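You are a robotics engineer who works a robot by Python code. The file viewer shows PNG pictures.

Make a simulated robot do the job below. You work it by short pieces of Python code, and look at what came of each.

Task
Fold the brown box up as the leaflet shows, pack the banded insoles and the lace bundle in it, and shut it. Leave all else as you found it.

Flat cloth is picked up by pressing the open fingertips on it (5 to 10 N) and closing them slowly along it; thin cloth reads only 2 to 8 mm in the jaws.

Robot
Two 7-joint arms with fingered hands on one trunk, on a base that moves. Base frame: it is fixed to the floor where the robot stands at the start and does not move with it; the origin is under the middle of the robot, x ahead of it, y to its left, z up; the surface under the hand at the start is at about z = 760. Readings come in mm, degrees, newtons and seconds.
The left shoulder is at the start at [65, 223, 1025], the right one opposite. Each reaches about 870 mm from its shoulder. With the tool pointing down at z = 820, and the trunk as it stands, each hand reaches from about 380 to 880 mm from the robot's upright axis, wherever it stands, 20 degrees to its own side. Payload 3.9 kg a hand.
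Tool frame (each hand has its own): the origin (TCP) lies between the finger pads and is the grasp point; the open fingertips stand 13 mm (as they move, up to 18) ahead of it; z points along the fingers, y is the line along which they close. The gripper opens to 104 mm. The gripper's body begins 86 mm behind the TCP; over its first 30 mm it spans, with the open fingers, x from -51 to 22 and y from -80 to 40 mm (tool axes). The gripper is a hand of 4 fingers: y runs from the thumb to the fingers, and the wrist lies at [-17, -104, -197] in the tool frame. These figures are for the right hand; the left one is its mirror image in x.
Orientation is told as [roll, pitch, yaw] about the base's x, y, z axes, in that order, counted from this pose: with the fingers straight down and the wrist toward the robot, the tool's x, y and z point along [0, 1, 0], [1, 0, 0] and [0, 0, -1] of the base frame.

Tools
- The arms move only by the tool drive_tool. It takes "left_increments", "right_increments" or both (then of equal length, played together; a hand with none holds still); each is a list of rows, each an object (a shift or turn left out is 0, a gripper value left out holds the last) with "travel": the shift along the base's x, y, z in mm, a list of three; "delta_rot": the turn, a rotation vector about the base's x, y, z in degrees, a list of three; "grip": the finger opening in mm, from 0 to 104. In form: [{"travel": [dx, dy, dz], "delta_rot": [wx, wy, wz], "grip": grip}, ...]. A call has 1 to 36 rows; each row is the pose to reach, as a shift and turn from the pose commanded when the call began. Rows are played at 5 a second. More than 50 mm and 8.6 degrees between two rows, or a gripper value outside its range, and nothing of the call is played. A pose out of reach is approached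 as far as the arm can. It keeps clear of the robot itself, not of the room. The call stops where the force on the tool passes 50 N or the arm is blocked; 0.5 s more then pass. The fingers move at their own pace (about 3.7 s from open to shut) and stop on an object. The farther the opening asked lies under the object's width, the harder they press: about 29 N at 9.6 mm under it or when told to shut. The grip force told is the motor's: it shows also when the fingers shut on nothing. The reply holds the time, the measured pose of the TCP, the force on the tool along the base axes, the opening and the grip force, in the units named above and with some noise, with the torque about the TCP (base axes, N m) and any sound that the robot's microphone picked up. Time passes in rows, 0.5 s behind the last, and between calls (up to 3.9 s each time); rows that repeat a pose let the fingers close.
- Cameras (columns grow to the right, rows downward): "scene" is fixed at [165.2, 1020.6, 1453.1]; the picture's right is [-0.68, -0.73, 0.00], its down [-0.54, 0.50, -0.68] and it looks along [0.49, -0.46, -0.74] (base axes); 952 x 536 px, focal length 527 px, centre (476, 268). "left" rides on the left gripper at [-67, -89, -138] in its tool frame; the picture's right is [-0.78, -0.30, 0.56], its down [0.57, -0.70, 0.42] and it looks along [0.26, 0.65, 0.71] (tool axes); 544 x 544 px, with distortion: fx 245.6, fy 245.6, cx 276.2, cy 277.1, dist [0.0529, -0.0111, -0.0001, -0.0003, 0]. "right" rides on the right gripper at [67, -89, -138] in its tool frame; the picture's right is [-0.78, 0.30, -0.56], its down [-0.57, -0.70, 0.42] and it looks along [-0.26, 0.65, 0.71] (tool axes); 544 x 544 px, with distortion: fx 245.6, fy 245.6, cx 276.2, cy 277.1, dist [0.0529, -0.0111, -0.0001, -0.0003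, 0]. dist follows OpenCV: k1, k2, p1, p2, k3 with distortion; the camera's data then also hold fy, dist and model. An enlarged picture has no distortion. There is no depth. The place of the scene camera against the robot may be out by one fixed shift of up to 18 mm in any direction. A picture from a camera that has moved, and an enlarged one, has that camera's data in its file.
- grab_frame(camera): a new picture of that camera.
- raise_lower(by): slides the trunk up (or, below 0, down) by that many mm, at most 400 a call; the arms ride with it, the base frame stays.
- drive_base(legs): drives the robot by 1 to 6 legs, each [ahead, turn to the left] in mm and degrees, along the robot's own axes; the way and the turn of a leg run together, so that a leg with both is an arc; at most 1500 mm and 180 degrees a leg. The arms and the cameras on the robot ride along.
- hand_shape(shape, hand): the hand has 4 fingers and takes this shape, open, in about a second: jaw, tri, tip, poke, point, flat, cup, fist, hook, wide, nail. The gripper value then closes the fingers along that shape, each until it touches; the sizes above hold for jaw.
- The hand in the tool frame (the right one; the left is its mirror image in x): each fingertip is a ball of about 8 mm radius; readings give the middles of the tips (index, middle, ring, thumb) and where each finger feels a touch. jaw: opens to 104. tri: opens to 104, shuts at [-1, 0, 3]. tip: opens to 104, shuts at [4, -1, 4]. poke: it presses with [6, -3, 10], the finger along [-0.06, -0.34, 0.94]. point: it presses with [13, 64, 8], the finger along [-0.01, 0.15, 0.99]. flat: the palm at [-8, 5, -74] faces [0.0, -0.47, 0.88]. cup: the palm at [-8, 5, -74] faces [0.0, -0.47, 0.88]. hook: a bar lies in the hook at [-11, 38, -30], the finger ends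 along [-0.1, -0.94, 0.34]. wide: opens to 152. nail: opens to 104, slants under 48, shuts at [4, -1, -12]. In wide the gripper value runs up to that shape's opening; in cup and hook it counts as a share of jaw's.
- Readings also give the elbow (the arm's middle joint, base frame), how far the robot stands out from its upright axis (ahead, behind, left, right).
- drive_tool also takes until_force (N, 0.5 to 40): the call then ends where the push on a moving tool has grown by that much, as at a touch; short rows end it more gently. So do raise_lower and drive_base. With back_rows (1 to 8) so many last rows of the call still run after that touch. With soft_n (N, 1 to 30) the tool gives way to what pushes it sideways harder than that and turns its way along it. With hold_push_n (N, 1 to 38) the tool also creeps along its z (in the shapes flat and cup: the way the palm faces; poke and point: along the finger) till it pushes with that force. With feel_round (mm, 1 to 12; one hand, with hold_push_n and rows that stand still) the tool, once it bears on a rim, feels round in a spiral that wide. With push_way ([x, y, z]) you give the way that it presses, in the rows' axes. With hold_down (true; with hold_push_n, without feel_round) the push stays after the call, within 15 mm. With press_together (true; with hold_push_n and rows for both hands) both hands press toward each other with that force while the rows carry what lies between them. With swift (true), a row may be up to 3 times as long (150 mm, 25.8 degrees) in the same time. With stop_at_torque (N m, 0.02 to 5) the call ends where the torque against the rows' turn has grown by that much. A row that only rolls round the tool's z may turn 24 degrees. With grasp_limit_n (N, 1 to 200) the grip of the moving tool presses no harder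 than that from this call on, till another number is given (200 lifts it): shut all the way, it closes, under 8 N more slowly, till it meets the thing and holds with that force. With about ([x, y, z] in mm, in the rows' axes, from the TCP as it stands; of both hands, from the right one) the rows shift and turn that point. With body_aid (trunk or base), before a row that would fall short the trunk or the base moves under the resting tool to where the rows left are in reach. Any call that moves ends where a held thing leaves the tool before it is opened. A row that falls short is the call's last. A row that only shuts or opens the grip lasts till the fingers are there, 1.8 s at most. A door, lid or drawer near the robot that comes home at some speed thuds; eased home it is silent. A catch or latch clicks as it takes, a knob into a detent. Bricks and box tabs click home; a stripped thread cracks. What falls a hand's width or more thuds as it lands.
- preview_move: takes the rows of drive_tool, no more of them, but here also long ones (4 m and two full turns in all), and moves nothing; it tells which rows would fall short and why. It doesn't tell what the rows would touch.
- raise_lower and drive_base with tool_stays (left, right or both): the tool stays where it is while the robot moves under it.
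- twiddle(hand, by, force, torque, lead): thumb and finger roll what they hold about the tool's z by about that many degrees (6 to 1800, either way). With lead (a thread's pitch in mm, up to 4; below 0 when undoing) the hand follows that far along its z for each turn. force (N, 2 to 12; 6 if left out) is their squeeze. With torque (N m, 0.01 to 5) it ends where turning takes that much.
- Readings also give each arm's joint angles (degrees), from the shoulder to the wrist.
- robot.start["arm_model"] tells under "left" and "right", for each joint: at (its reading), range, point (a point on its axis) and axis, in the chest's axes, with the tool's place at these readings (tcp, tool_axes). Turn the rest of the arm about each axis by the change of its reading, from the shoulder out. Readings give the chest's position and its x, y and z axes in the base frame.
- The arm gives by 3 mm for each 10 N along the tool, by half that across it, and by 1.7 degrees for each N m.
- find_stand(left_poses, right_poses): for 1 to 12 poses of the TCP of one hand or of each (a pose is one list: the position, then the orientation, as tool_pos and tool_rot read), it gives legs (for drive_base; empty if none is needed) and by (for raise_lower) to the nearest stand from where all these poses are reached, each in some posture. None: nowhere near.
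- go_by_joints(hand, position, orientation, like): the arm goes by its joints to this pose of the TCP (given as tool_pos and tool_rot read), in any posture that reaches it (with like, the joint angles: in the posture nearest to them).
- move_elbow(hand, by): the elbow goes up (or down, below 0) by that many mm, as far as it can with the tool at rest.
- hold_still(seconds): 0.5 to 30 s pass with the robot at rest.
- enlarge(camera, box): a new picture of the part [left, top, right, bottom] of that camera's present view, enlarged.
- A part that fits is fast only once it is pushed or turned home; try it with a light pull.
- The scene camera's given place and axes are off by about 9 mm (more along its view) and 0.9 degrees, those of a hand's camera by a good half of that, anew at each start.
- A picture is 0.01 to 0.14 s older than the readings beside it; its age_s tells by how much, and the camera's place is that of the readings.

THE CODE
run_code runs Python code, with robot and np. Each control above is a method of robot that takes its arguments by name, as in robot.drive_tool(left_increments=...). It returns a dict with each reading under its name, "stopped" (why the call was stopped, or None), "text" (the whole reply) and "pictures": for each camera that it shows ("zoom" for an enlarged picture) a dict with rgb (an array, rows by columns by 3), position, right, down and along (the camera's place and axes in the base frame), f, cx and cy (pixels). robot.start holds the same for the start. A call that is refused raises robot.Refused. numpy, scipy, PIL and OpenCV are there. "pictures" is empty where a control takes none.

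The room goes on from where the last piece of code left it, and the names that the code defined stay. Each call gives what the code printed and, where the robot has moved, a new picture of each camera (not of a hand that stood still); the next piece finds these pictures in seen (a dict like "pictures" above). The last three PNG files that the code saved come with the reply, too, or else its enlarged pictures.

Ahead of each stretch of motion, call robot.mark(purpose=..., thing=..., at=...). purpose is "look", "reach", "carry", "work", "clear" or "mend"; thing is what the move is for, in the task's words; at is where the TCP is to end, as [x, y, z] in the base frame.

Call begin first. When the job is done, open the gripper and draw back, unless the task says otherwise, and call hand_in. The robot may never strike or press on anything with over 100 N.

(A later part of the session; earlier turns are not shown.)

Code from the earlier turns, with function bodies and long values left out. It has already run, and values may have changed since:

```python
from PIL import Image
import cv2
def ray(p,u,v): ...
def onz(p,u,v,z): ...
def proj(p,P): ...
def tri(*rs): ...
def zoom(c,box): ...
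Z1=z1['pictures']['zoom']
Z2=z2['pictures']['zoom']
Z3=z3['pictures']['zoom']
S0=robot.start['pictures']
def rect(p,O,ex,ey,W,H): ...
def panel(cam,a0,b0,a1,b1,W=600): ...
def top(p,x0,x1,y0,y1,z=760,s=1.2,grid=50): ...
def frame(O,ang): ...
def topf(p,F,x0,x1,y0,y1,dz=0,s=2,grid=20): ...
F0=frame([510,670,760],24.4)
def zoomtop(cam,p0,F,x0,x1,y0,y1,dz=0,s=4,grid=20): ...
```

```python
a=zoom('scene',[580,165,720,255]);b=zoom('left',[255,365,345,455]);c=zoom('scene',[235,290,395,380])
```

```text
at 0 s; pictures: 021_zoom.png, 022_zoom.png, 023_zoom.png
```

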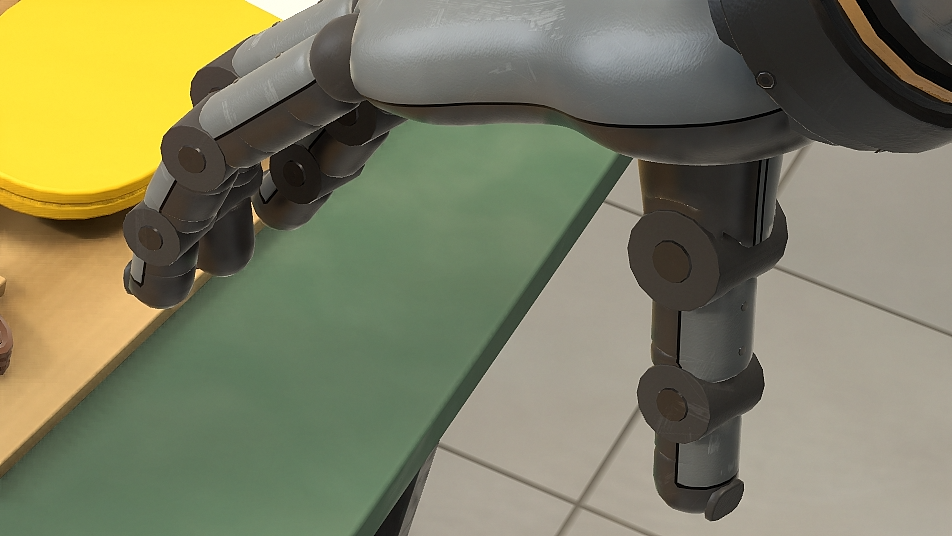

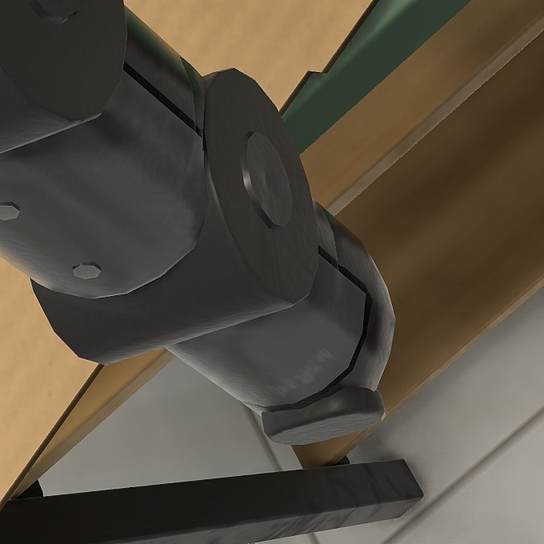

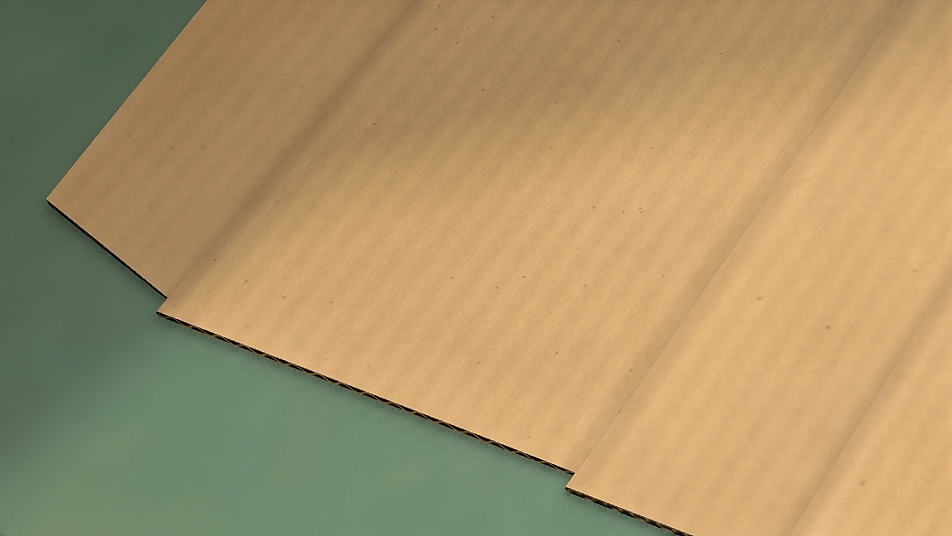

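```python
from scipy.spatial.transform import Rotation as Rot, Slerp
from scipy.optimize import least_squares
AM=robot.start['arm_model']
R0=np.array([[0,1,0],[1,0,0],[0,0,-1.]]).T
def Rrpy(r): return Rot.from_euler('xyz',r,degrees=True).as_matrix()@R0
def rpy(R): return Rot.from_matrix(R@R0.T).as_euler('xyz',degrees=True)
def fk(h,q):
    m=AM[h];R=np.eye(3);t=np.zeros(3);pts=[]
    for i in range(7):
        p=np.array(m['point'][i]);a=np.array(m['axis'][i]);a=a/np.linalg.norm(a)
        pts.append(R@p+t)
        Ri=Rot.from_rotvec(a*np.radians(q[i]-m['at'][i])).as_matrix()
        t=R@(p-Ri@p)+t;R=R@Ri
    return R@np.array(m['tcp'])+t,R@np.array(m['tool_axes']).T,np.array(pts)
def ik(h,P,R,q0=None):
    m=AM[h];rg=np.array(m['range']);s=1 if h=='left' else -1
    qn=np.array([30,40,50*s,95,80*s,-50*s,20*s]) if q0 is None else np.array(q0)
    def f(q):
        p,r,_=fk(h,q)
        return np.r_[p-P,300*Rot.from_matrix(r@R.T).as_rotvec(),0.02*(q-qn)*np.array([1,2,1,.3,.5,1,.5])]
    o=least_squares(f,np.clip(qn,rg[:,0]+5,rg[:,1]-5),bounds=(rg[:,0]+4,rg[:,1]-4))
    return o.x,np.linalg.norm(o.fun[:6]),fk(h,o.x)[2]
# table frame from the left hand camera and scene camera
L0=S0['left']
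for nm,p,pts in [('left',L0,[(160,518),(340,352),(540,186)]),('scene',S0['scene'],[(450,515),(590,313),(680,185),(410,519),(157,318),(410,137)])]:
    print(nm,[onz(p,*q,760)[:2] for q in pts])
# test poses (a,b,h) in table frame, [roll,pitch,yaw], point in tool frame
TH=np.array([0,-60,1.])
tests=[('left','hold0',(183,-170,12),[0,0,-20],0),('left','hold1',(60,-80,12),[0,0,-32],0),
('right','wall0',(-20,-380,-25),[0,-55,60],1),('right','wall1',(-20,-315,45),[0,-35,50],1),('right','ear',(-25,-285,30),[0,-25,30],1),
('right','hold',(65,-270,12),[0,20,50],0),('right','hold2',(125,-195,12),[0,20,50],0),
('left','wall0',(-20,20,-25),[0,-55,-60],1),('left','wall1',(-20,-45,45),[0,-35,-50],1),('left','ear',(-25,-75,30),[0,-25,-30],1),
('left','front0',(-110,-85,-50),[0,-55,0],0),('left','front1',(-10,-85,105),[0,0,0],0),('left','front2',(25,-85,20),[0,0,0],0),
('right','insole',(145,-789,25),[0,0,-7],0),('right','lace',(175,-595,25),[0,0,75],0),
('left','flap0',(392,15,-25),[0,-55,-60],1),('left','flap1',(335,5,45),[0,-20,-80],1),('right','lidhold',(280,-170,12),[0,0,20],0)]
for A,B,Z in [(-520,-200,1125),(-430,-200,1125),(-340,-200,1125)]:
    print('stand',A,B,Z)
    for h,n,P,r,th in tests:
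        R=Rrpy(r);p=np.array([P[0]-A,P[1]-B,760+P[2]-Z])-(R@TH if th else 0)
        q,e,pts=ik(h,p,R);print('  ',h,n,'err %.0f'%e,q.round(0),'elbow',pts[3].round(0),'wrist',pts[5].round(0))
```

```text
left [array([327.6, 876.5]), array([403.4, 499.6]), array([457.4, 195.2])]
scene [array([346.5, 894.9]), array([426.5, 516.1]), array([509.6, 112.6]), array([377. , 934.2]), array([ 907.1, 1042.9]), array([1034.6,  413.7])]
stand -520 -200 1125
   left hold0 err 0 [ 44.  13. -36.  70.  23. -62.  23.] elbow [ 301.  241. -187.] wrist [ 611.   82. -156.]
   left hold1 err 0 [ 20.  31. -30. 107.  32. -69.  10.] elbow [ 197.  350. -231.] wrist [ 500.  190. -156.]
   right wall0 err 0 [  1.  46. -31.  88. -19.  45.  55.] elbow [  98. -422. -210.] wrist [ 421. -351. -313.]
   right wall1 err 0 [  6.  45. -22. 105. -88.  28. 127.] elbow [ 125. -417. -210.] wrist [ 417. -240. -184.]
   right ear err 0 [ 14.  47. -47. 121.   1. -40.  47.] elbow [ 159. -415. -201.] wrist [ 396. -161. -175.]
   right hold err 0 [ 62.  43. -72.  92.  70. -64.  11.] elbow [ 334. -351.  -73.] wrist [ 578. -104. -133.]
   right hold2 err 0 [ 70.  23. -72.  64.  74. -64.   4.] elbow [ 365. -245.  -73.] wrist [ 638.  -29. -133.]
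   left wall0 err 0 [ -5.  29.   5.  98. 119. -62. -86.] elbow [  75.  364. -254.] wrist [ 421.  391. -313.]
   left wall1 err 0 [ -3.  34. -12. 124.  66. -43. -31.] elbow [  84.  380. -244.] wrist [ 417.  281. -184.]
   left ear err 0 [ -0.  31. -28. 124.  15. -45.  14.] elbow [  96.  360. -255.] wrist [ 396.  201. -175.]
   left front0 err 0 [-35.  19. -38. 118.  65.  35. -68.] elbow [ -90.  287. -238.] wrist [ 189.  132. -388.]
   left front1 err 0 [ 21.  35. -37. 129.  13. -95.  53.] elbow [ 199.  364. -221.] wrist [406. 132. -63.]
   left front2 err 0 [ 17.  29. -38. 114.   6. -81.  49.] elbow [ 180.  342. -243.] wrist [ 441.  132. -148.]
   right insole err 73 [  55.   79.  -79.   57.  -90.   26. -168.] elbow [ 223. -477.   -7.] wrist [ 532. -517. -150.]
   right lace err 31 [  70.   44. -143.   15.   24.   76.   65.] elbow [ 332. -361.  -62.] wrist [ 650. -484. -136.]
   left flap0 err 153 [  60.   18.   22.   21.   89.  -57. -100.] elbow [ 351.  269. -103.] wrist [ 670.  330. -241.]
   left flap1 err 116 [ 71.  22. -20.  21.  91. -67. -85.] elbow [372. 251. -49.] wrist [ 714.  291. -126.]
   right lidhold err 45 [  79.   11.  -89.   20.  -90.   33. -168.] elbow [ 369. -177.  -53.] wrist [ 656.  -21. -155.]
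stand -430 -200 1125
   left hold0 err 0 [ 31.  21. -42.  95.  18. -70.  32.] elbow [ 250.  293. -222.] wrist [ 521.   82. -156.]
   left hold1 err 0 [  6.  35. -31. 125.  26. -71.  15.] elbow [ 127.  377. -240.] wrist [ 410.  190. -156.]
   right wall0 err 0 [-17.  48. -24. 102. -24.  45.  52.] elbow [  14. -427. -200.] wrist [ 331. -351. -313.]
   right wall1 err 0 [ -1.  69. -43. 131. -12.  -6.  57.] elbow [  88. -485. -125.] wrist [ 327. -240. -184.]
   right ear err 0 [ -3.  46. -45. 134. -10. -43.  44.] elbow [  75. -417. -217.] wrist [ 306. -161. -175.]
   right hold err 0 [ 55.  52. -72. 114.  62. -66.  24.] elbow [ 300. -398.  -79.] wrist [ 488. -104. -133.]
   right hold2 err 0 [ 67.  36. -78.  93.  68. -63.  23.] elbow [ 351. -315.  -68.] wrist [ 548.  -29. -133.]
   left wall0 err 0 [-21.  30.   7. 112. 123. -61. -89.] elbow [ -12.  369. -238.] wrist [ 331.  391. -313.]
   left wall1 err 0 [-20.  36. -10. 140.  63. -40. -32.] elbow [  -6.  388. -228.] wrist [ 327.  281. -184.]
   left ear err 0 [-16.  35. -31. 137.   5. -43.  17.] elbow [  11.  373. -242.] wrist [ 306.  201. -175.]
   left front0 err 0 [-48.  23. -44. 121.  49.  43. -57.] elbow [-145.  292. -192.] wrist [  99.  132. -388.]
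   left front1 err 0 [  -1.   12.  -35.  140.  -13. -102.   32.] elbow [  87.  264. -287.] wrist [316. 132. -63.]
   left front2 err 0 [  4.  33. -42. 130.  -2. -85.  53.] elbow [ 113.  363. -251.] wrist [ 351.  132. -148.]
   right insole err 56 [  41.   92.  -71.   74.  -90.   23. -168.] elbow [ 160. -502.   17.] wrist [ 457. -532. -150.]
   right lace err 0 [ 43.  56. -38.  38. -71.  80.  82.] elbow [ 263. -427.  -96.] wrist [ 594. -500. -143.]
   left flap0 err 86 [  57.   19.   26.   21.   89.  -66. -102.] elbow [ 343.  280. -115.] wrist [ 653.  353. -268.]
   left flap1 err 45 [ 69.  22. -17.  21.  91. -75. -86.] elbow [369. 258. -55.] wrist [ 709.  306. -138.]
   right lidhold err 0 [  68.   21.  -63.   45. -122.   46. -159.] elbow [ 363. -239.  -82.] wrist [ 618.  -21. -156.]
stand -340 -200 1125
   left hold0 err 0 [ 20.  27. -46. 113.  11. -76.  39.] elbow [ 197.  326. -243.] wrist [ 431.   82. -156.]
   left hold1 err 0 [ -9.  39. -33. 139.  16. -70.  18.] elbow [  47.  393. -235.] wrist [ 320.  190. -156.]
   right wall0 err 0 [-35.  47. -19. 112. -27.  48.  47.] elbow [ -66. -419. -170.] wrist [ 241. -351. -313.]
   right wall1 err 0 [-25.  68. -34. 140. -29.  -4.  60.] elbow [  -1. -481. -115.] wrist [ 237. -240. -184.]
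   right ear err 12 [ -1.  65. -64. 140. -39. -43.  78.] elbow [  81. -474. -146.] wrist [ 218. -161. -188.]
   right hold err 0 [ 46.  58. -71. 131.  51. -70.  34.] elbow [ 263. -427.  -95.] wrist [ 398. -104. -133.]
   right hold2 err 0 [ 63.  44. -80. 114.  59. -66.  37.] elbow [ 333. -353.  -71.] wrist [ 458.  -29. -133.]
   left wall0 err 0 [-38.  31.  10. 122. 129. -63. -96.] elbow [ -92.  362. -202.] wrist [ 241.  391. -313.]
   left wall1 err 51 [-29. -19.   7. 140.  61. -87. -67.] elbow [ -30.  127. -257.] wrist [ 276.  300. -227.]
   left ear err 13 [ -3.  78. -59. 140. -46. -35.  94.] elbow [ 75. 501. -85.] wrist [ 219.  206. -189.]
   left front0 err 57 [ -62.   -3.  -10.  103.  160.  -53. -167.] elbow [-173.  166. -166.] wrist [  40.  148. -443.]
   left front1 err 36 [-35. -19. -52. 140. -49. -86.   6.] elbow [ -53.   97. -234.] wrist [250.  99. -71.]
   left front2 err 0 [-18.  24. -44. 140. -21. -83.  42.] elbow [  -7.  318. -264.] wrist [ 261.  132. -148.]
   right insole err 50 [   2.  102.  -37.   87.  -89.   18. -168.] elbow [  96. -509.   45.] wrist [ 375. -539. -151.]
   right lace err 0 [ 17.  62. -15.  67. -78.  80.  91.] elbow [ 164. -470. -124.] wrist [ 504. -500. -143.]
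   left flap0 err 23 [  53.   20.   29.   21.   89.  -76. -105.] elbow [ 332.  291. -130.] wrist [ 630.  377. -300.]
   left flap1 err 0 [ 48.  23.  -6.  55.  81. -84. -72.] elbow [ 320.  298. -146.] wrist [ 673.  316. -150.]
   right lidhold err 0 [  61.   32.  -63.   77. -134.   56. -140.] elbow [ 344. -306.  -97.] wrist [ 528.  -21. -156.]
at 0 s; pictures: none, as the robot has not moved
```

```python
LAST=dict(robot.start)
def upd(r,show=True):
    LAST.update({k:v for k,v in r.items() if k!='pictures'})
    if show: print(r['text'])
    return r
robot.mark(purpose='reach',thing='brown box',at=[400,830,1050])
r=upd(robot.raise_lower(by=100),False)
r=upd(robot.drive_base(legs=[[0,105]]))
```

```text
clock: 7.0
left_tool_pos: [-565.7, 218.1, 1065.4]
left_tool_rot: [0.0, 0.1, 106.2]
left_ft_force: [-0.7, 0.2, -0.1]
left_ft_torque: [0.04, 0.01, 0.02]
left_finger_gap: 104.0
left_grasp_force: 0.1
left_shape: jaw
left_fingertips: [[-12.2, 59.7, 3.7], [10.7, 59.9, 4.4], [35.2, 60.1, 0.0], [0.0, -60.6, 0.3]]
left_joint angles: [-15.0, 58.9, 56.9, 132.0, 79.7, -102.7, 12.5]
left_elbow: [-471.5, -106.1, 997.1]
right_tool_pos: [-221.8, 564.4, 1050.7]
right_tool_rot: [0.0, 0.0, 106.4]
right_ft_force: [-0.6, -0.2, -0.6]
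right_ft_torque: [-0.03, 0.03, -0.01]
right_finger_gap: 103.6
right_grasp_force: 0.1
right_shape: jaw
right_fingertips: [[11.9, 59.4, 2.7], [-10.7, 60.0, 4.0], [-35.1, 59.9, -0.1], [-0.7, -59.8, 1.7]]
right_joint angles: [97.6, 38.1, -68.3, 79.6, -111.4, 82.6, -117.4]
right_elbow: [163.3, 428.1, 1215.2]
trunk travel left (down, up): [-577.0, 363.0]
robot x, y, heading: [-1.4, -0.0, 106.4]
stands out: [681.0, 242.0, 549.0, 343.0]
chest position: [0.2, 0.6, 1123.5]
chest axes: [[-0.28, 0.96, -0.0001], [-0.96, -0.28, -0.0002], [-0.0003, 0.0, 1.0]]
at 7 s; pictures: scene, right, left
```

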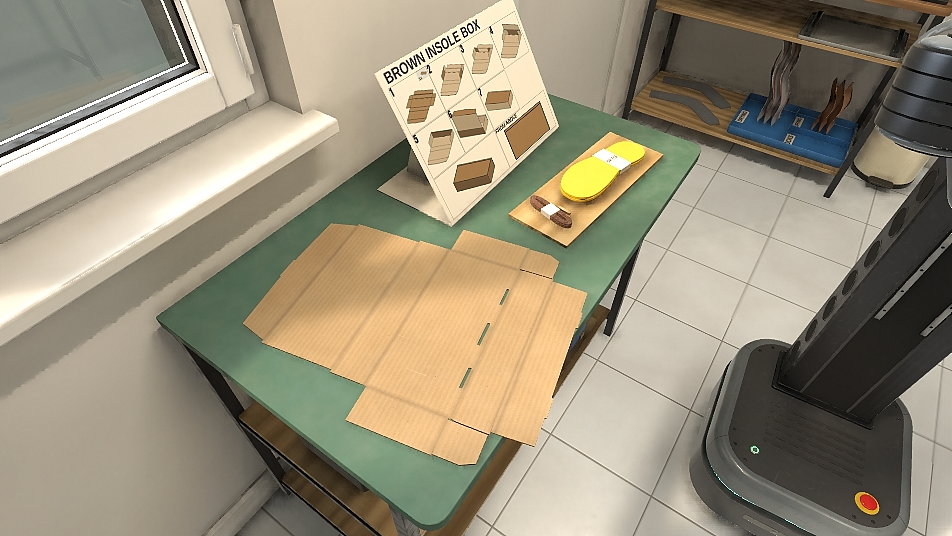

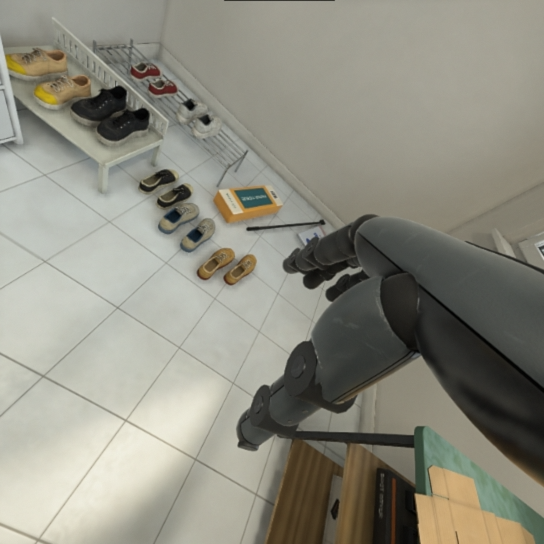

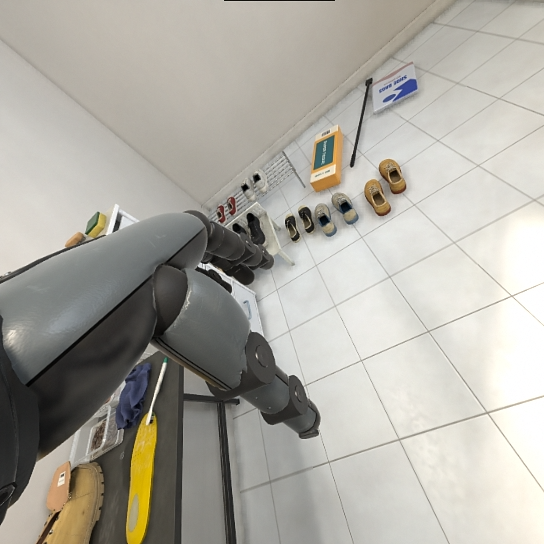

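```python
S1=dict(seen)
p=seen['left']
print('shoes',[onz(p,*q,0)[:2] for q in [(385,215),(400,193),(330,237),(293,265)]])
print('bench edge z760',[onz(p,*q,760)[:2] for q in [(183,365),(181,450),(178,540)]])
print('bench edge z850',[onz(p,*q,850)[:2] for q in [(183,365),(181,450),(178,540)]])
print('bench foot',onz(p,238,402,0)[:2],'cabinet',onz(p,263,335,0)[:2],onz(p,256,295,0)[:2])
p=seen['right']
print('shoes',[onz(p,*q,0)[:2] for q in [(200,278),(227,284),(20,143)]])
print('table corner',onz(p,420,426,760))
```

```text
shoes [array([-453.2, 1181.2]), array([-341.2, 1284.4]), array([-784.7, 1204.5]), array([-1069.9,  1115.9])]
bench edge z760 [array([-1064.1,   341. ]), array([-1027.1,   153.7]), array([-1002.3,    20.3])]
bench edge z850 [array([-944.8,  302.6]), array([-915.3,  153.3]), array([-895.5,   47. ])]
bench foot [-1532.1   353.4] cabinet [-1338.8   699.2] [-1386.   1001.8]
shoes [array([-437.2, 1179. ]), array([-319.8, 1282. ]), array([-1368.7,   983.1])]
table corner [321.6 908.1 760. ]
at 7 s; pictures: none, as the robot has not moved
```

```python
r=upd(robot.drive_base(legs=[[678,-3],[0,-90.7]]))
```

```text
clock: 14.7
left_tool_pos: [55.4, 1211.3, 1066.5]
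left_tool_rot: [-0.1, 0.0, 14.4]
left_ft_force: [0.1, -1.0, 0.3]
left_ft_torque: [-0.01, 0.0, 0.02]
left_finger_gap: 104.0
left_grasp_force: 0.0
left_shape: jaw
left_fingertips: [[-12.2, 59.7, 3.7], [10.7, 59.9, 4.4], [35.2, 60.1, 0.0], [0.0, -60.6, 0.3]]
left_joint angles: [-15.0, 58.9, 56.9, 132.0, 79.7, -102.7, 12.5]
left_elbow: [-272.0, 1125.3, 999.5]
right_tool_pos: [391.2, 858.1, 1050.6]
right_tool_rot: [0.1, 0.0, 14.4]
right_ft_force: [-0.2, -0.9, 0.2]
right_ft_torque: [-0.01, -0.01, 0.02]
right_finger_gap: 103.6
right_grasp_force: 0.1
right_shape: jaw
right_fingertips: [[11.9, 59.4, 2.7], [-10.7, 60.0, 4.0], [-35.1, 59.9, -0.1], [-0.7, -59.8, 1.7]]
right_joint angles: [97.6, 38.1, -68.3, 79.6, -111.4, 82.7, -117.4]
right_elbow: [246.4, 474.9, 1213.7]
trunk travel left (down, up): [-577.0, 363.0]
robot x, y, heading: [-181.2, 653.4, 14.3]
stands out: [681.0, 241.0, 549.0, 342.0]
chest position: [-179.3, 653.6, 1124.2]
chest axes: [[0.9685, 0.2492, 0.0], [-0.2492, 0.9685, -0.0004], [-0.0001, 0.0004, 1.0]]
at 15 s; pictures: scene, right, left
```

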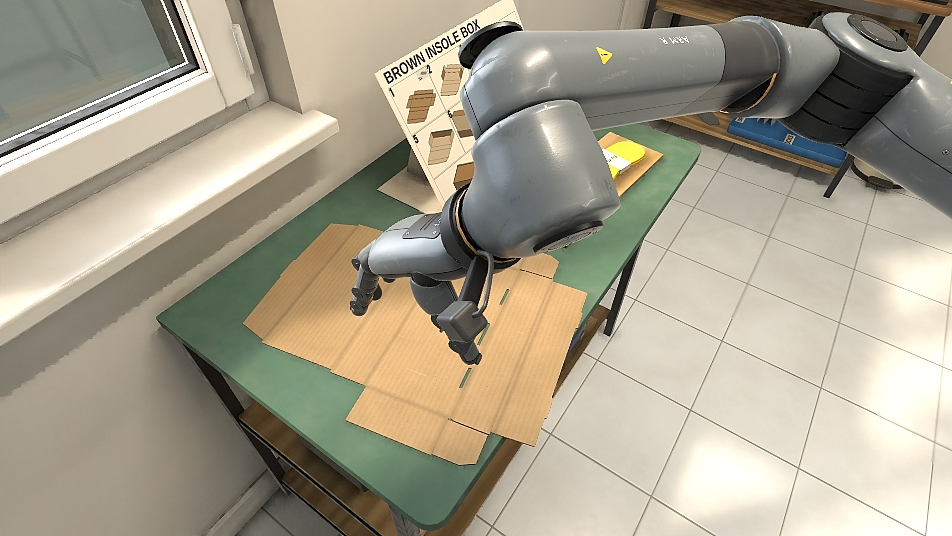

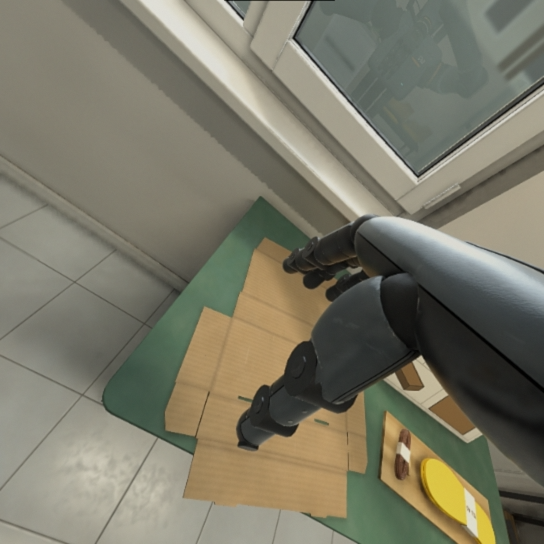

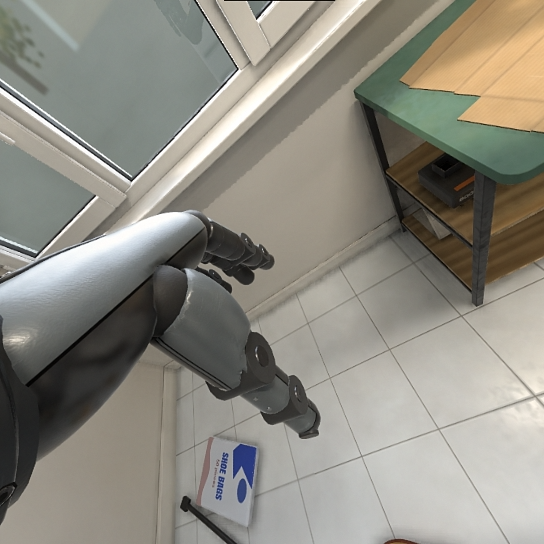

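```python
S2=dict(seen)
ZR2=zoom('right',[90,185,440,535]);ZL2=zoom('left',[344,0,544,200]);ZS2=zoom('scene',[330,200,530,380])
```

```text
at 15 s; pictures: 029_zoom.png, 030_zoom.png, 031_zoom.png
```

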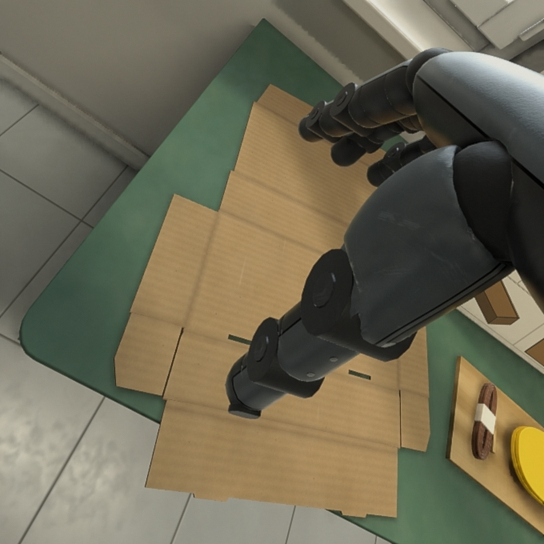

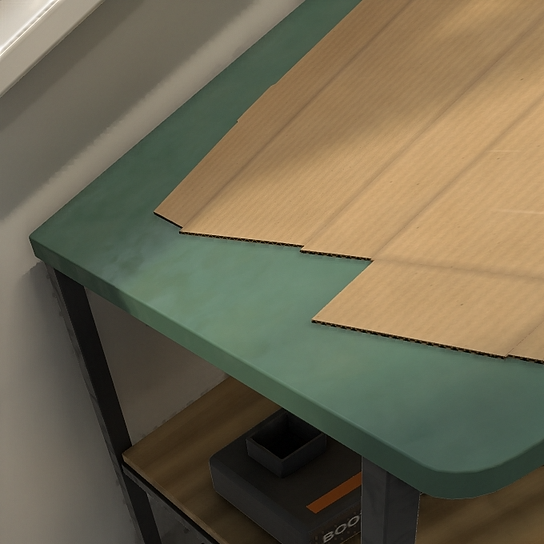

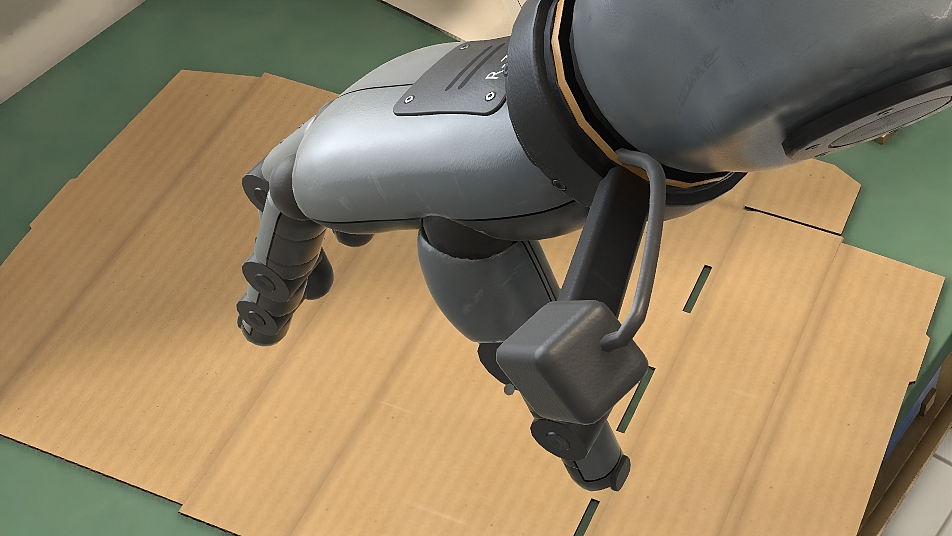

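```python
ZRf=zoom('right',[160,230,390,460]);ZLf=zoom('left',[170,225,400,455])
def draw(p,pts=None,lines=None,balls=None,sc=1,col=(255,0,0)):
    im=cv2.resize(p['rgb'],None,fx=sc,fy=sc,interpolation=cv2.INTER_CUBIC)
    def px(P): return ((proj(p,P)+0.5)*sc-0.5)
    if pts is not None:
        for q in px(pts): cv2.drawMarker(im,(int(round(q[0])),int(round(q[1]))),col,cv2.MARKER_CROSS,8,1)
    for L in (lines or []):
        L=np.array(L,float);LL=np.vstack([np.linspace(L[i],L[i+1],8) for i in range(len(L)-1)])
        dz=(LL-p['position'])@p['along'];nn=np.linalg.norm(LL-p['position'],axis=1);q=px(LL)
        for i in range(len(q)-1):
            if dz[i]>0.35*nn[i] and dz[i+1]>0.35*nn[i+1]: cv2.line(im,tuple((q[i]*16).astype(int)),tuple((q[i+1]*16).astype(int)),col,1,cv2.LINE_AA,4)
    for B in (balls if balls is not None else []):
        d=B-p['position'];d/=np.linalg.norm(d);e1=np.cross(d,[0.1,0.2,1]);e1/=np.linalg.norm(e1);e2=np.cross(d,e1)
        if d@p['along']<0.35: continue
        t=np.linspace(0,2*np.pi,30)[:,None];q=px(B+8*(np.cos(t)*e1+np.sin(t)*e2))
        cv2.polylines(im,[(q*16).astype(np.int32)],False,(0,255,255),1,cv2.LINE_AA,4)
    return im
def tips(h,r=None):
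    r=r or LAST
    return np.array(r[h+'_tool_pos'])+np.array(r[h+'_fingertips'])@Rrpy(r[h+'_tool_rot']).T
R2=dict(LAST)
Image.fromarray(np.hstack([draw(ZRf,balls=tips('right')),draw(ZLf,balls=tips('left'))])).save('a.png')
Image.fromarray(draw(ZS2,balls=tips('right'))).save('b.png')
Image.fromarray(cv2.resize(S0['left']['rgb'][230:540,120:360],None,fx=3,fy=3,interpolation=cv2.INTER_CUBIC)).save('c.png')
```

```text
at 15 s; pictures: a.png, b.png, c.png
```

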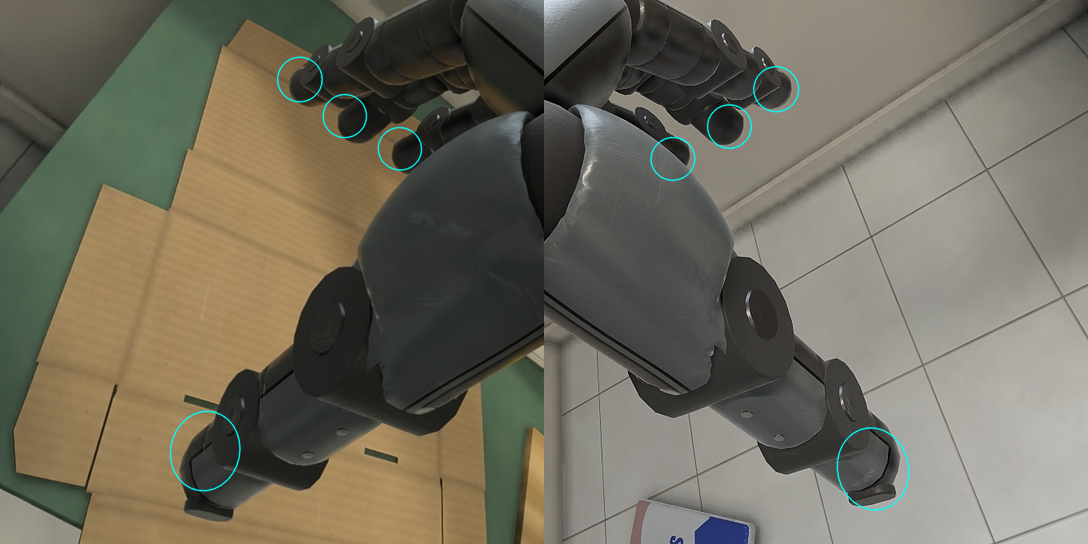

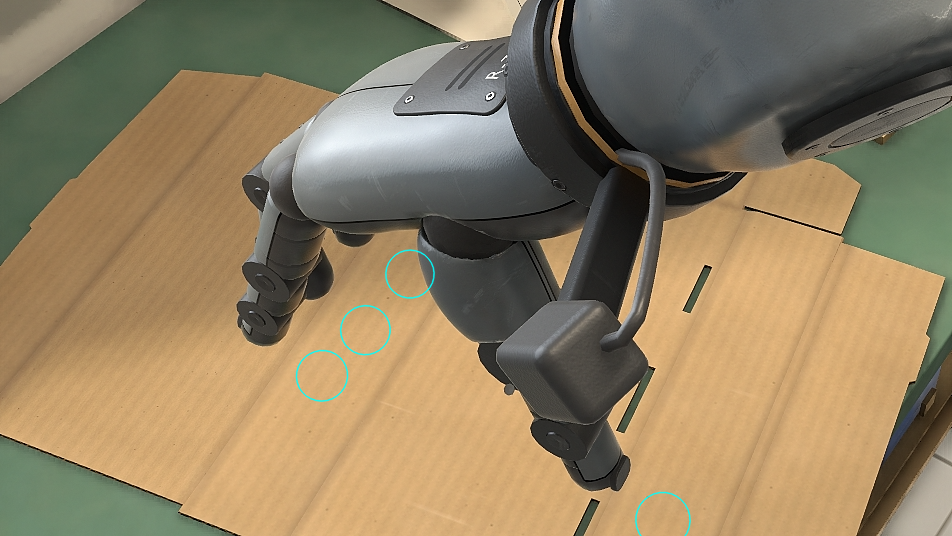

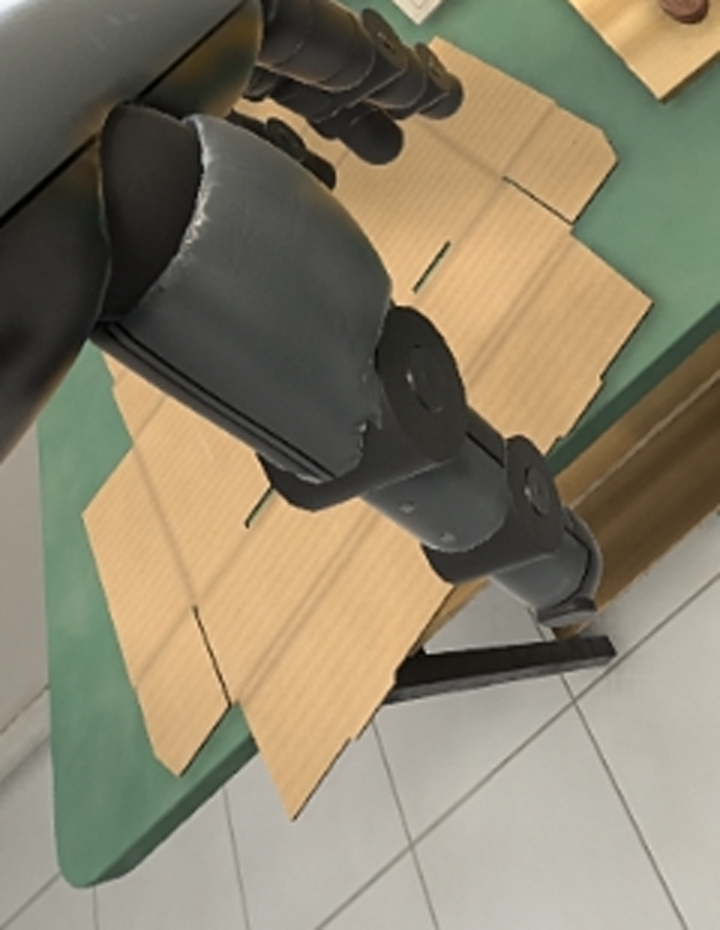

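```python
ZS0=a
CAL={'scene':np.zeros(6),'left':np.zeros(6),'right':np.zeros(6)}
def cor(p,cam,c=None):
    c=CAL[cam] if c is None else c
    M=np.array([p['right'],p['down'],p['along']]).T
    q=dict(p);q['position']=np.array(p['position'])+M@c[:3]
    M=M@Rot.from_rotvec(np.radians(c[3:])).as_matrix()
    q['right'],q['down'],q['along']=M.T
    return q
l0=lambda x,y:(120+(x+.5)/3-.5,230+(y+.5)/3-.5)
OBS={'A':[('scene',Z3,(334,420.5)),('right',ZR2,(175,194.5)),('left',ZL2,(312,320)),('left',L0,l0(83,515))],
'B':[('scene',Z3,(305,328)),('right',ZR2,(231,171)),('left',ZL2,(300,249))],
'C':[('scene',Z3,(173.5,271.5)),('right',ZR2,(254,102)),('left',ZL2,(180,230))],
'D':[('scene',Z3,(137.5,236)),('right',ZR2,(271,85)),('left',ZL2,(154,211))],
'E':[('scene',Z3,(696,470)),('right',ZR2,(147,486)),('left',L0,l0(293,818))],
'F':[('scene',Z3,(796,178)),('right',ZR2,(396,517)),('left',L0,l0(653,301))],
'G':[('scene',Z3,(583,504)),('right',ZR2,(117,386)),('left',L0,l0(178,775))],
'H':[('scene',Z3,(742,118)),('right',ZR2,(426,450)),('left',L0,l0(617,158))],
'I':[('scene',Z3,(560,57)),('left',L0,l0(437,36))]}
KN=[]
for P,uv in zip(tips('right',R2),[(264,321),(309,276),(353,223),(596,463)]): KN.append(('scene',ZS2,uv,P))
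for P,uv in zip(tips('left',robot.start)[1:],[(228,250),(162,281),(690,480)]): KN.append(('scene',ZS0,uv,P))
for P,uv in zip(tips('right',R2),[(311,86),(358,121),(412,150),(216,470)]): KN.append(('right',ZRf,uv,P))
for P,uv in zip(tips('left',R2),[(228,86),(179,124),(124,152),(321,463)]): KN.append(('left',ZLf,uv,P))
names=list(OBS);cams=['scene','left','right']
def res1(cam,p,uv,P,c):
    q=cor(p,cam,c);return (proj(q,P)[0]-uv)*((P-q['position'])@q['along'])/q['f']
def ba(x,pr=False):
    C={k:x[6*i:6*i+6] for i,k in enumerate(cams)};z=x[18];out=[]
    for i,n in enumerate(names):
        P=np.r_[x[19+2*i:21+2*i],z]
        for cam,p,uv in OBS[n]:
            e=res1(cam,p,uv,P,C[cam]);out+=list(e)
            if pr: print(n,cam,e)
    for cam,p,uv,P in KN:
        e=res1(cam,p,uv,P,C[cam]);out+=list(e)
        if pr: print('tip',cam,e)
    out+=list(C['scene']/[14,14,14,.9,.9,.9])+list(C['left']/[4,4,4,.5,.5,.5])+list(C['right']/[4,4,4,.5,.5,.5])+[(z-762)/8]
    return np.array(out)
x0=np.r_[np.zeros(18),762,np.concatenate([onz(Z3,*OBS[n][0][2],760)[:2] for n in names])]
o=least_squares(ba,x0);ba(o.x,True)
for i,k in enumerate(cams): CAL[k]=o.x[6*i:6*i+6].copy();print(k,CAL[k].round(2).tolist())
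print('z',o.x[18]);PT={n:np.r_[o.x[19+2*i:21+2*i],o.x[18]] for i,n in enumerate(names)};print(PT)
```

```text
A scene [ 0.1 -0. ]
A right [-0.4  0.1]
A left [ 0.  -0.7]
A left [-0.6 -0.1]
B scene [-0.2  0.2]
B right [ 0.3 -0.2]
B left [0.4 0.2]
C scene [0.1 0. ]
C right [0.5 0.1]
C left [-0.2  0.5]
D scene [ 0.4 -0.4]
D right [-0.6 -0.5]
D left [ 0.  -0.2]
E scene [-0.6  0.1]
E right [0.1 0.5]
E left [ 0.1 -0.1]
F scene [-0.   0.5]
F right [ 0.2 -0.2]
F left [ 0.2 -0.1]
G scene [-0.1 -0.1]
G right [ 0.2 -0.4]
G left [0.5 0.5]
H scene [-0.7  0.2]
H right [-0.3  0.6]
H left [ 0.2 -0.5]
I scene [ 0.1 -0. ]
I left [-0.2 -0.1]
tip scene [0.1 0.1]
tip scene [-0.   0.7]
tip scene [0.5 0.3]
tip scene [ 0.  -0.3]
tip scene [-1.4 -0.5]
tip scene [-0.4 -0.3]
tip scene [ 2.1 -0.3]
tip right [-0.1 -0.6]
tip right [-0.7 -0. ]
tip right [0.1 1.4]
tip right [ 0.6 -0.8]
tip left [-0.3  0.3]
tip left [ 0.6 -0.3]
tip left [0.1 1. ]
tip left [-0.9 -0.8]
scene [16.06, 16.99, -6.79, 0.13, 0.36, -0.49]
left [0.63, -0.29, -2.17, -0.28, 0.34, -0.57]
right [-1.97, -2.33, 3.1, -0.08, -0.53, 0.21]
z 761.8081923847027
{'A': array([511.3, 913.4, 761.8]), 'B': array([592.1, 886.9, 761.8]), 'C': array([709.8, 936. , 761.8]), 'D': array([763.3, 940.3, 761.8]), 'E': array([306.9, 748.1, 761.8]), 'F': array([428.4, 484. , 761.8]), 'G': array([343.2, 822.7, 761.8]), 'H': array([509.9, 463.8, 761.8]), 'I': array([686.3, 532.7, 761.8])}
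at 15 s; pictures: none, as the robot has not moved
```

```python
SC=cor(S1['scene'],'scene');Z3c=cor(Z3,'scene')
ang=np.degrees(np.arctan2(*(PT['I']-PT['A'])[[0,1]]*[1,-1]));print(ang,np.degrees(np.arctan2(*(PT['F']-PT['E'])[[0,1]]*[1,-1])))
mid=(PT['I']+PT['A'])/2;F=frame(mid,ang);F1=frame(mid-F[1]*133,ang);print(F1)
Image.fromarray(topf(Z3c,F1,-150,410,-240,240,s=2)).save('a.png')
FT=frame([317,930,759.8],11.7)
Image.fromarray(topf(SC,FT,-80,680,-1150,100,s=1,grid=50)).save('b.png')
Image.fromarray(topf(cor(ZR2,'right'),FT,-80,620,-650,100,s=1.4,grid=50)).save('c.png')
```

```text
24.686581758042237 24.71458901441667
(array([478. , 667.5, 761.8]), array([0.9, 0.4, 0. ]), array([-0.4,  0.9,  0. ]))
at 15 s; pictures: a.png, b.png, c.png
```

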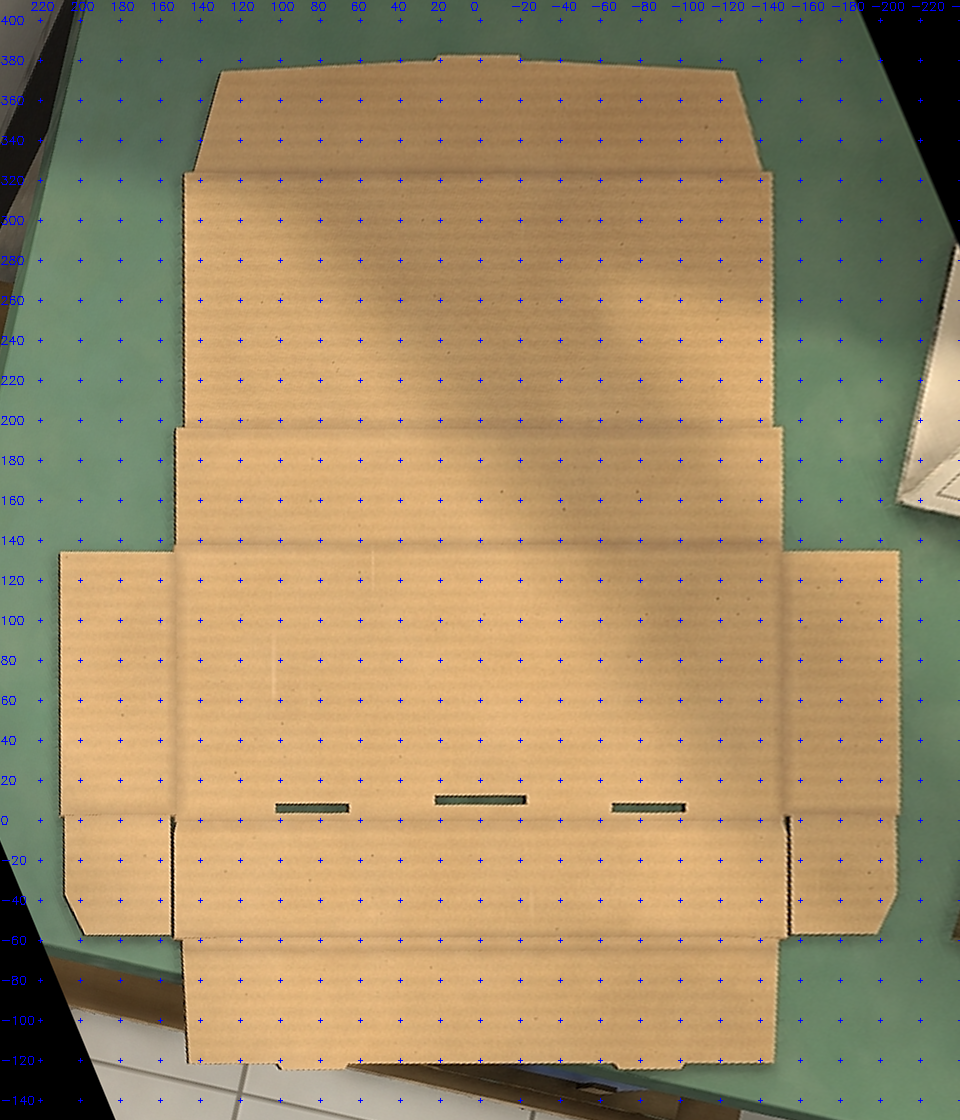

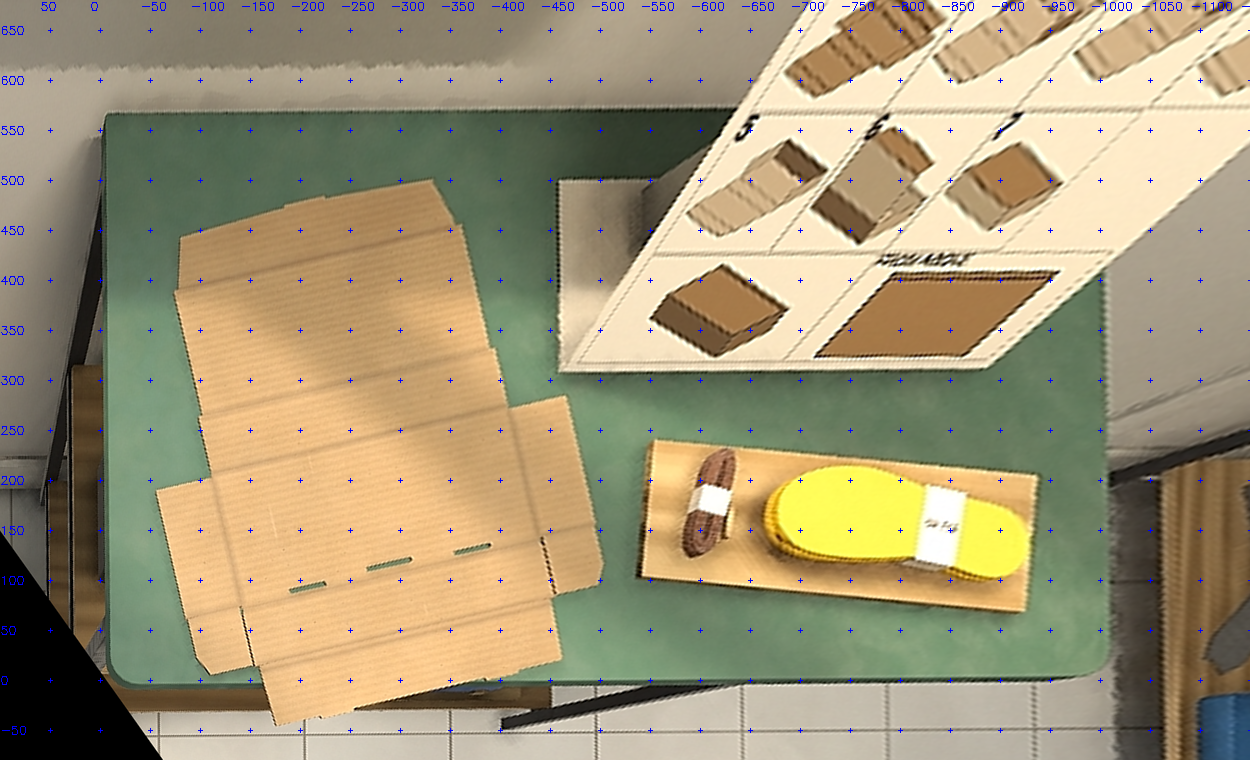

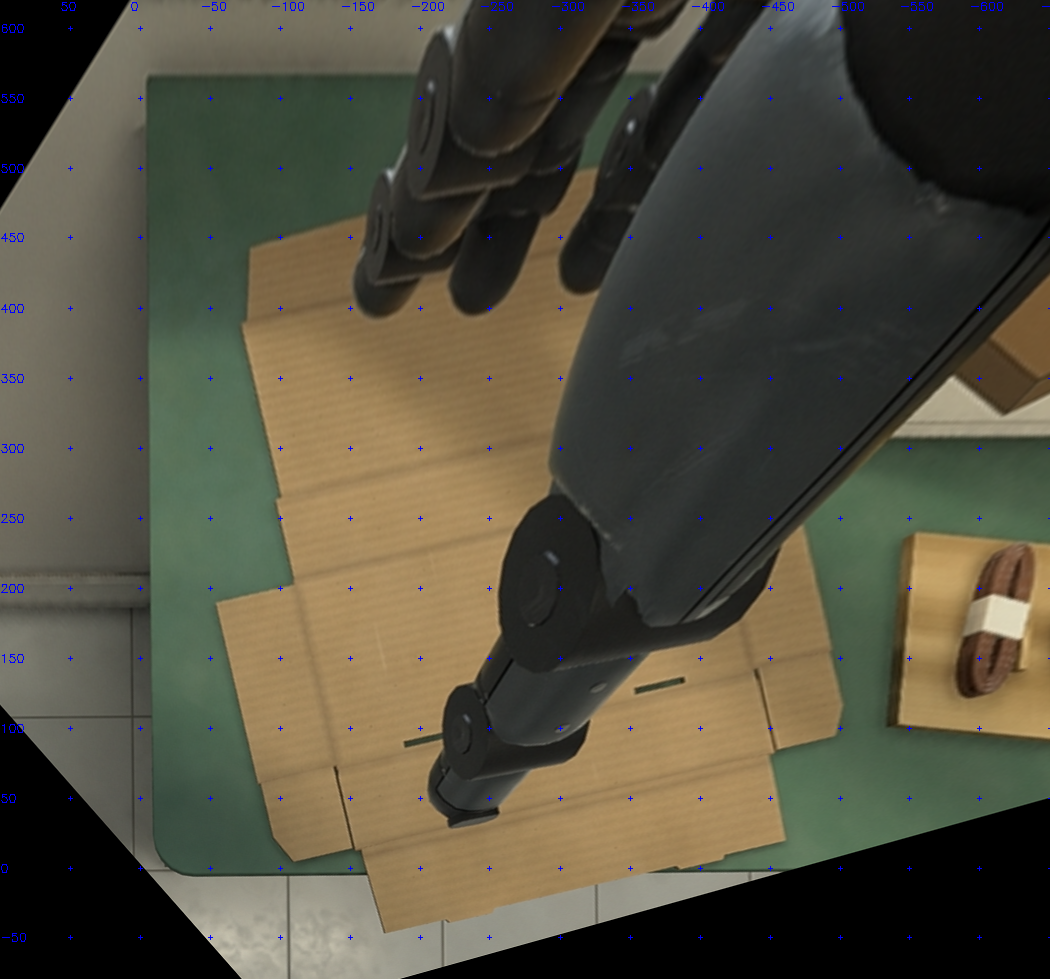

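```python
Rr=Rrpy(R2['right_tool_rot']);Pr=np.array(R2['right_tool_pos'])
for n,u1,u2 in [('thumbIP',(553,439),(233,415)),('iDIP',(256,319),(316,66)),('iPIP',(265,283),(356,42))]:
    P,e=tri(ray(cor(ZS2,'scene'),*u1),ray(cor(ZRf,'right'),*u2));print(n,Rr.T@(P-Pr),e)
def onplane(p,u,v,P0,n):
    o,d=ray(p,u,v);return o+d*((P0-o)@n)/(d@n)
# side view of the right hand at the start (018_zoom)
Zs=dict(S0['scene']);k=536/90;Zs.update(f=527*k,cx=476+(476-680)*k,cy=268+(268-55)*k);Zs=cor(Zs,'scene')
Rs=Rrpy(robot.start['right_tool_rot']);Ps=np.array(robot.start['right_tool_pos'])
print(proj(Zs,tips('right',robot.start)))
for n,uv,x in [('thIP',(559,373),11),('thMCP',(553,267),13),('thbase',(556,112),0),('thnail',(590,453),0),('iDIP',(256,287),21),('iPIP',(295,226),22),('iMCP',(385,98),12),('camc',(750,28),70)]:
    print(n,Rs.T@(onplane(Zs,*uv,Ps+Rs[:,0]*x,Rs[:,0])-Ps))
print(Rs.T@(fk('right',robot.start['right_joint angles'])[2]-np.array(AM['right']['tcp'])).T)
# window sill
P,e=tri(ray(SC,338,121),ray(cor(L0,'left'),178,172));print('sill',P,e)
P,e=tri(ray(cor(Z1,'scene'),254,172),ray(cor(Z2,'left'),9,238));print('leaflet TL',P,e)
```

```text
thumbIP [ 18.  -58.1 -32.6] [0.5284671681840939, 0.5284671681842193]
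iDIP [18.2 54.7 -9.3] [0.6748914929061123, 0.6748914929057138]
iPIP [ 20.1  44.1 -35.4] [0.5550455077441558, 0.5550455077439663]
[[248.2 313.2]
 [284.1 295.5]
 [329.5 263.7]
 [580.1 427.7]]
thIP [ 11.  -52.2 -18. ]
thMCP [ 13.  -40.2 -49. ]
thbase [  0.  -20.  -86.8]
thnail [  0.  -66.    7.8]
iDIP [ 21.   54.  -11.3]
iPIP [ 22.   45.1 -35.5]
iMCP [ 12.   31.  -78.4]
camc [  70.   -98.  -153.8]
[[-209.  -271.8 -298.1 -331.2 -249.3  -16.8  -16.7]
 [-533.5 -513.1 -432.7 -236.7 -162.9 -104.3  -71.3]
 [ -74.9  -96.8 -115.9 -164.4 -189.2 -197.1 -153.1]]
sill [933.9 619.7 909.2] [7.321425057101576, 7.321425057101503]
leaflet TL [ 857.1  574.8 1022.2] [0.4520534498015512, 0.4520534498014213]
at 15 s; pictures: none, as the robot has not moved
```

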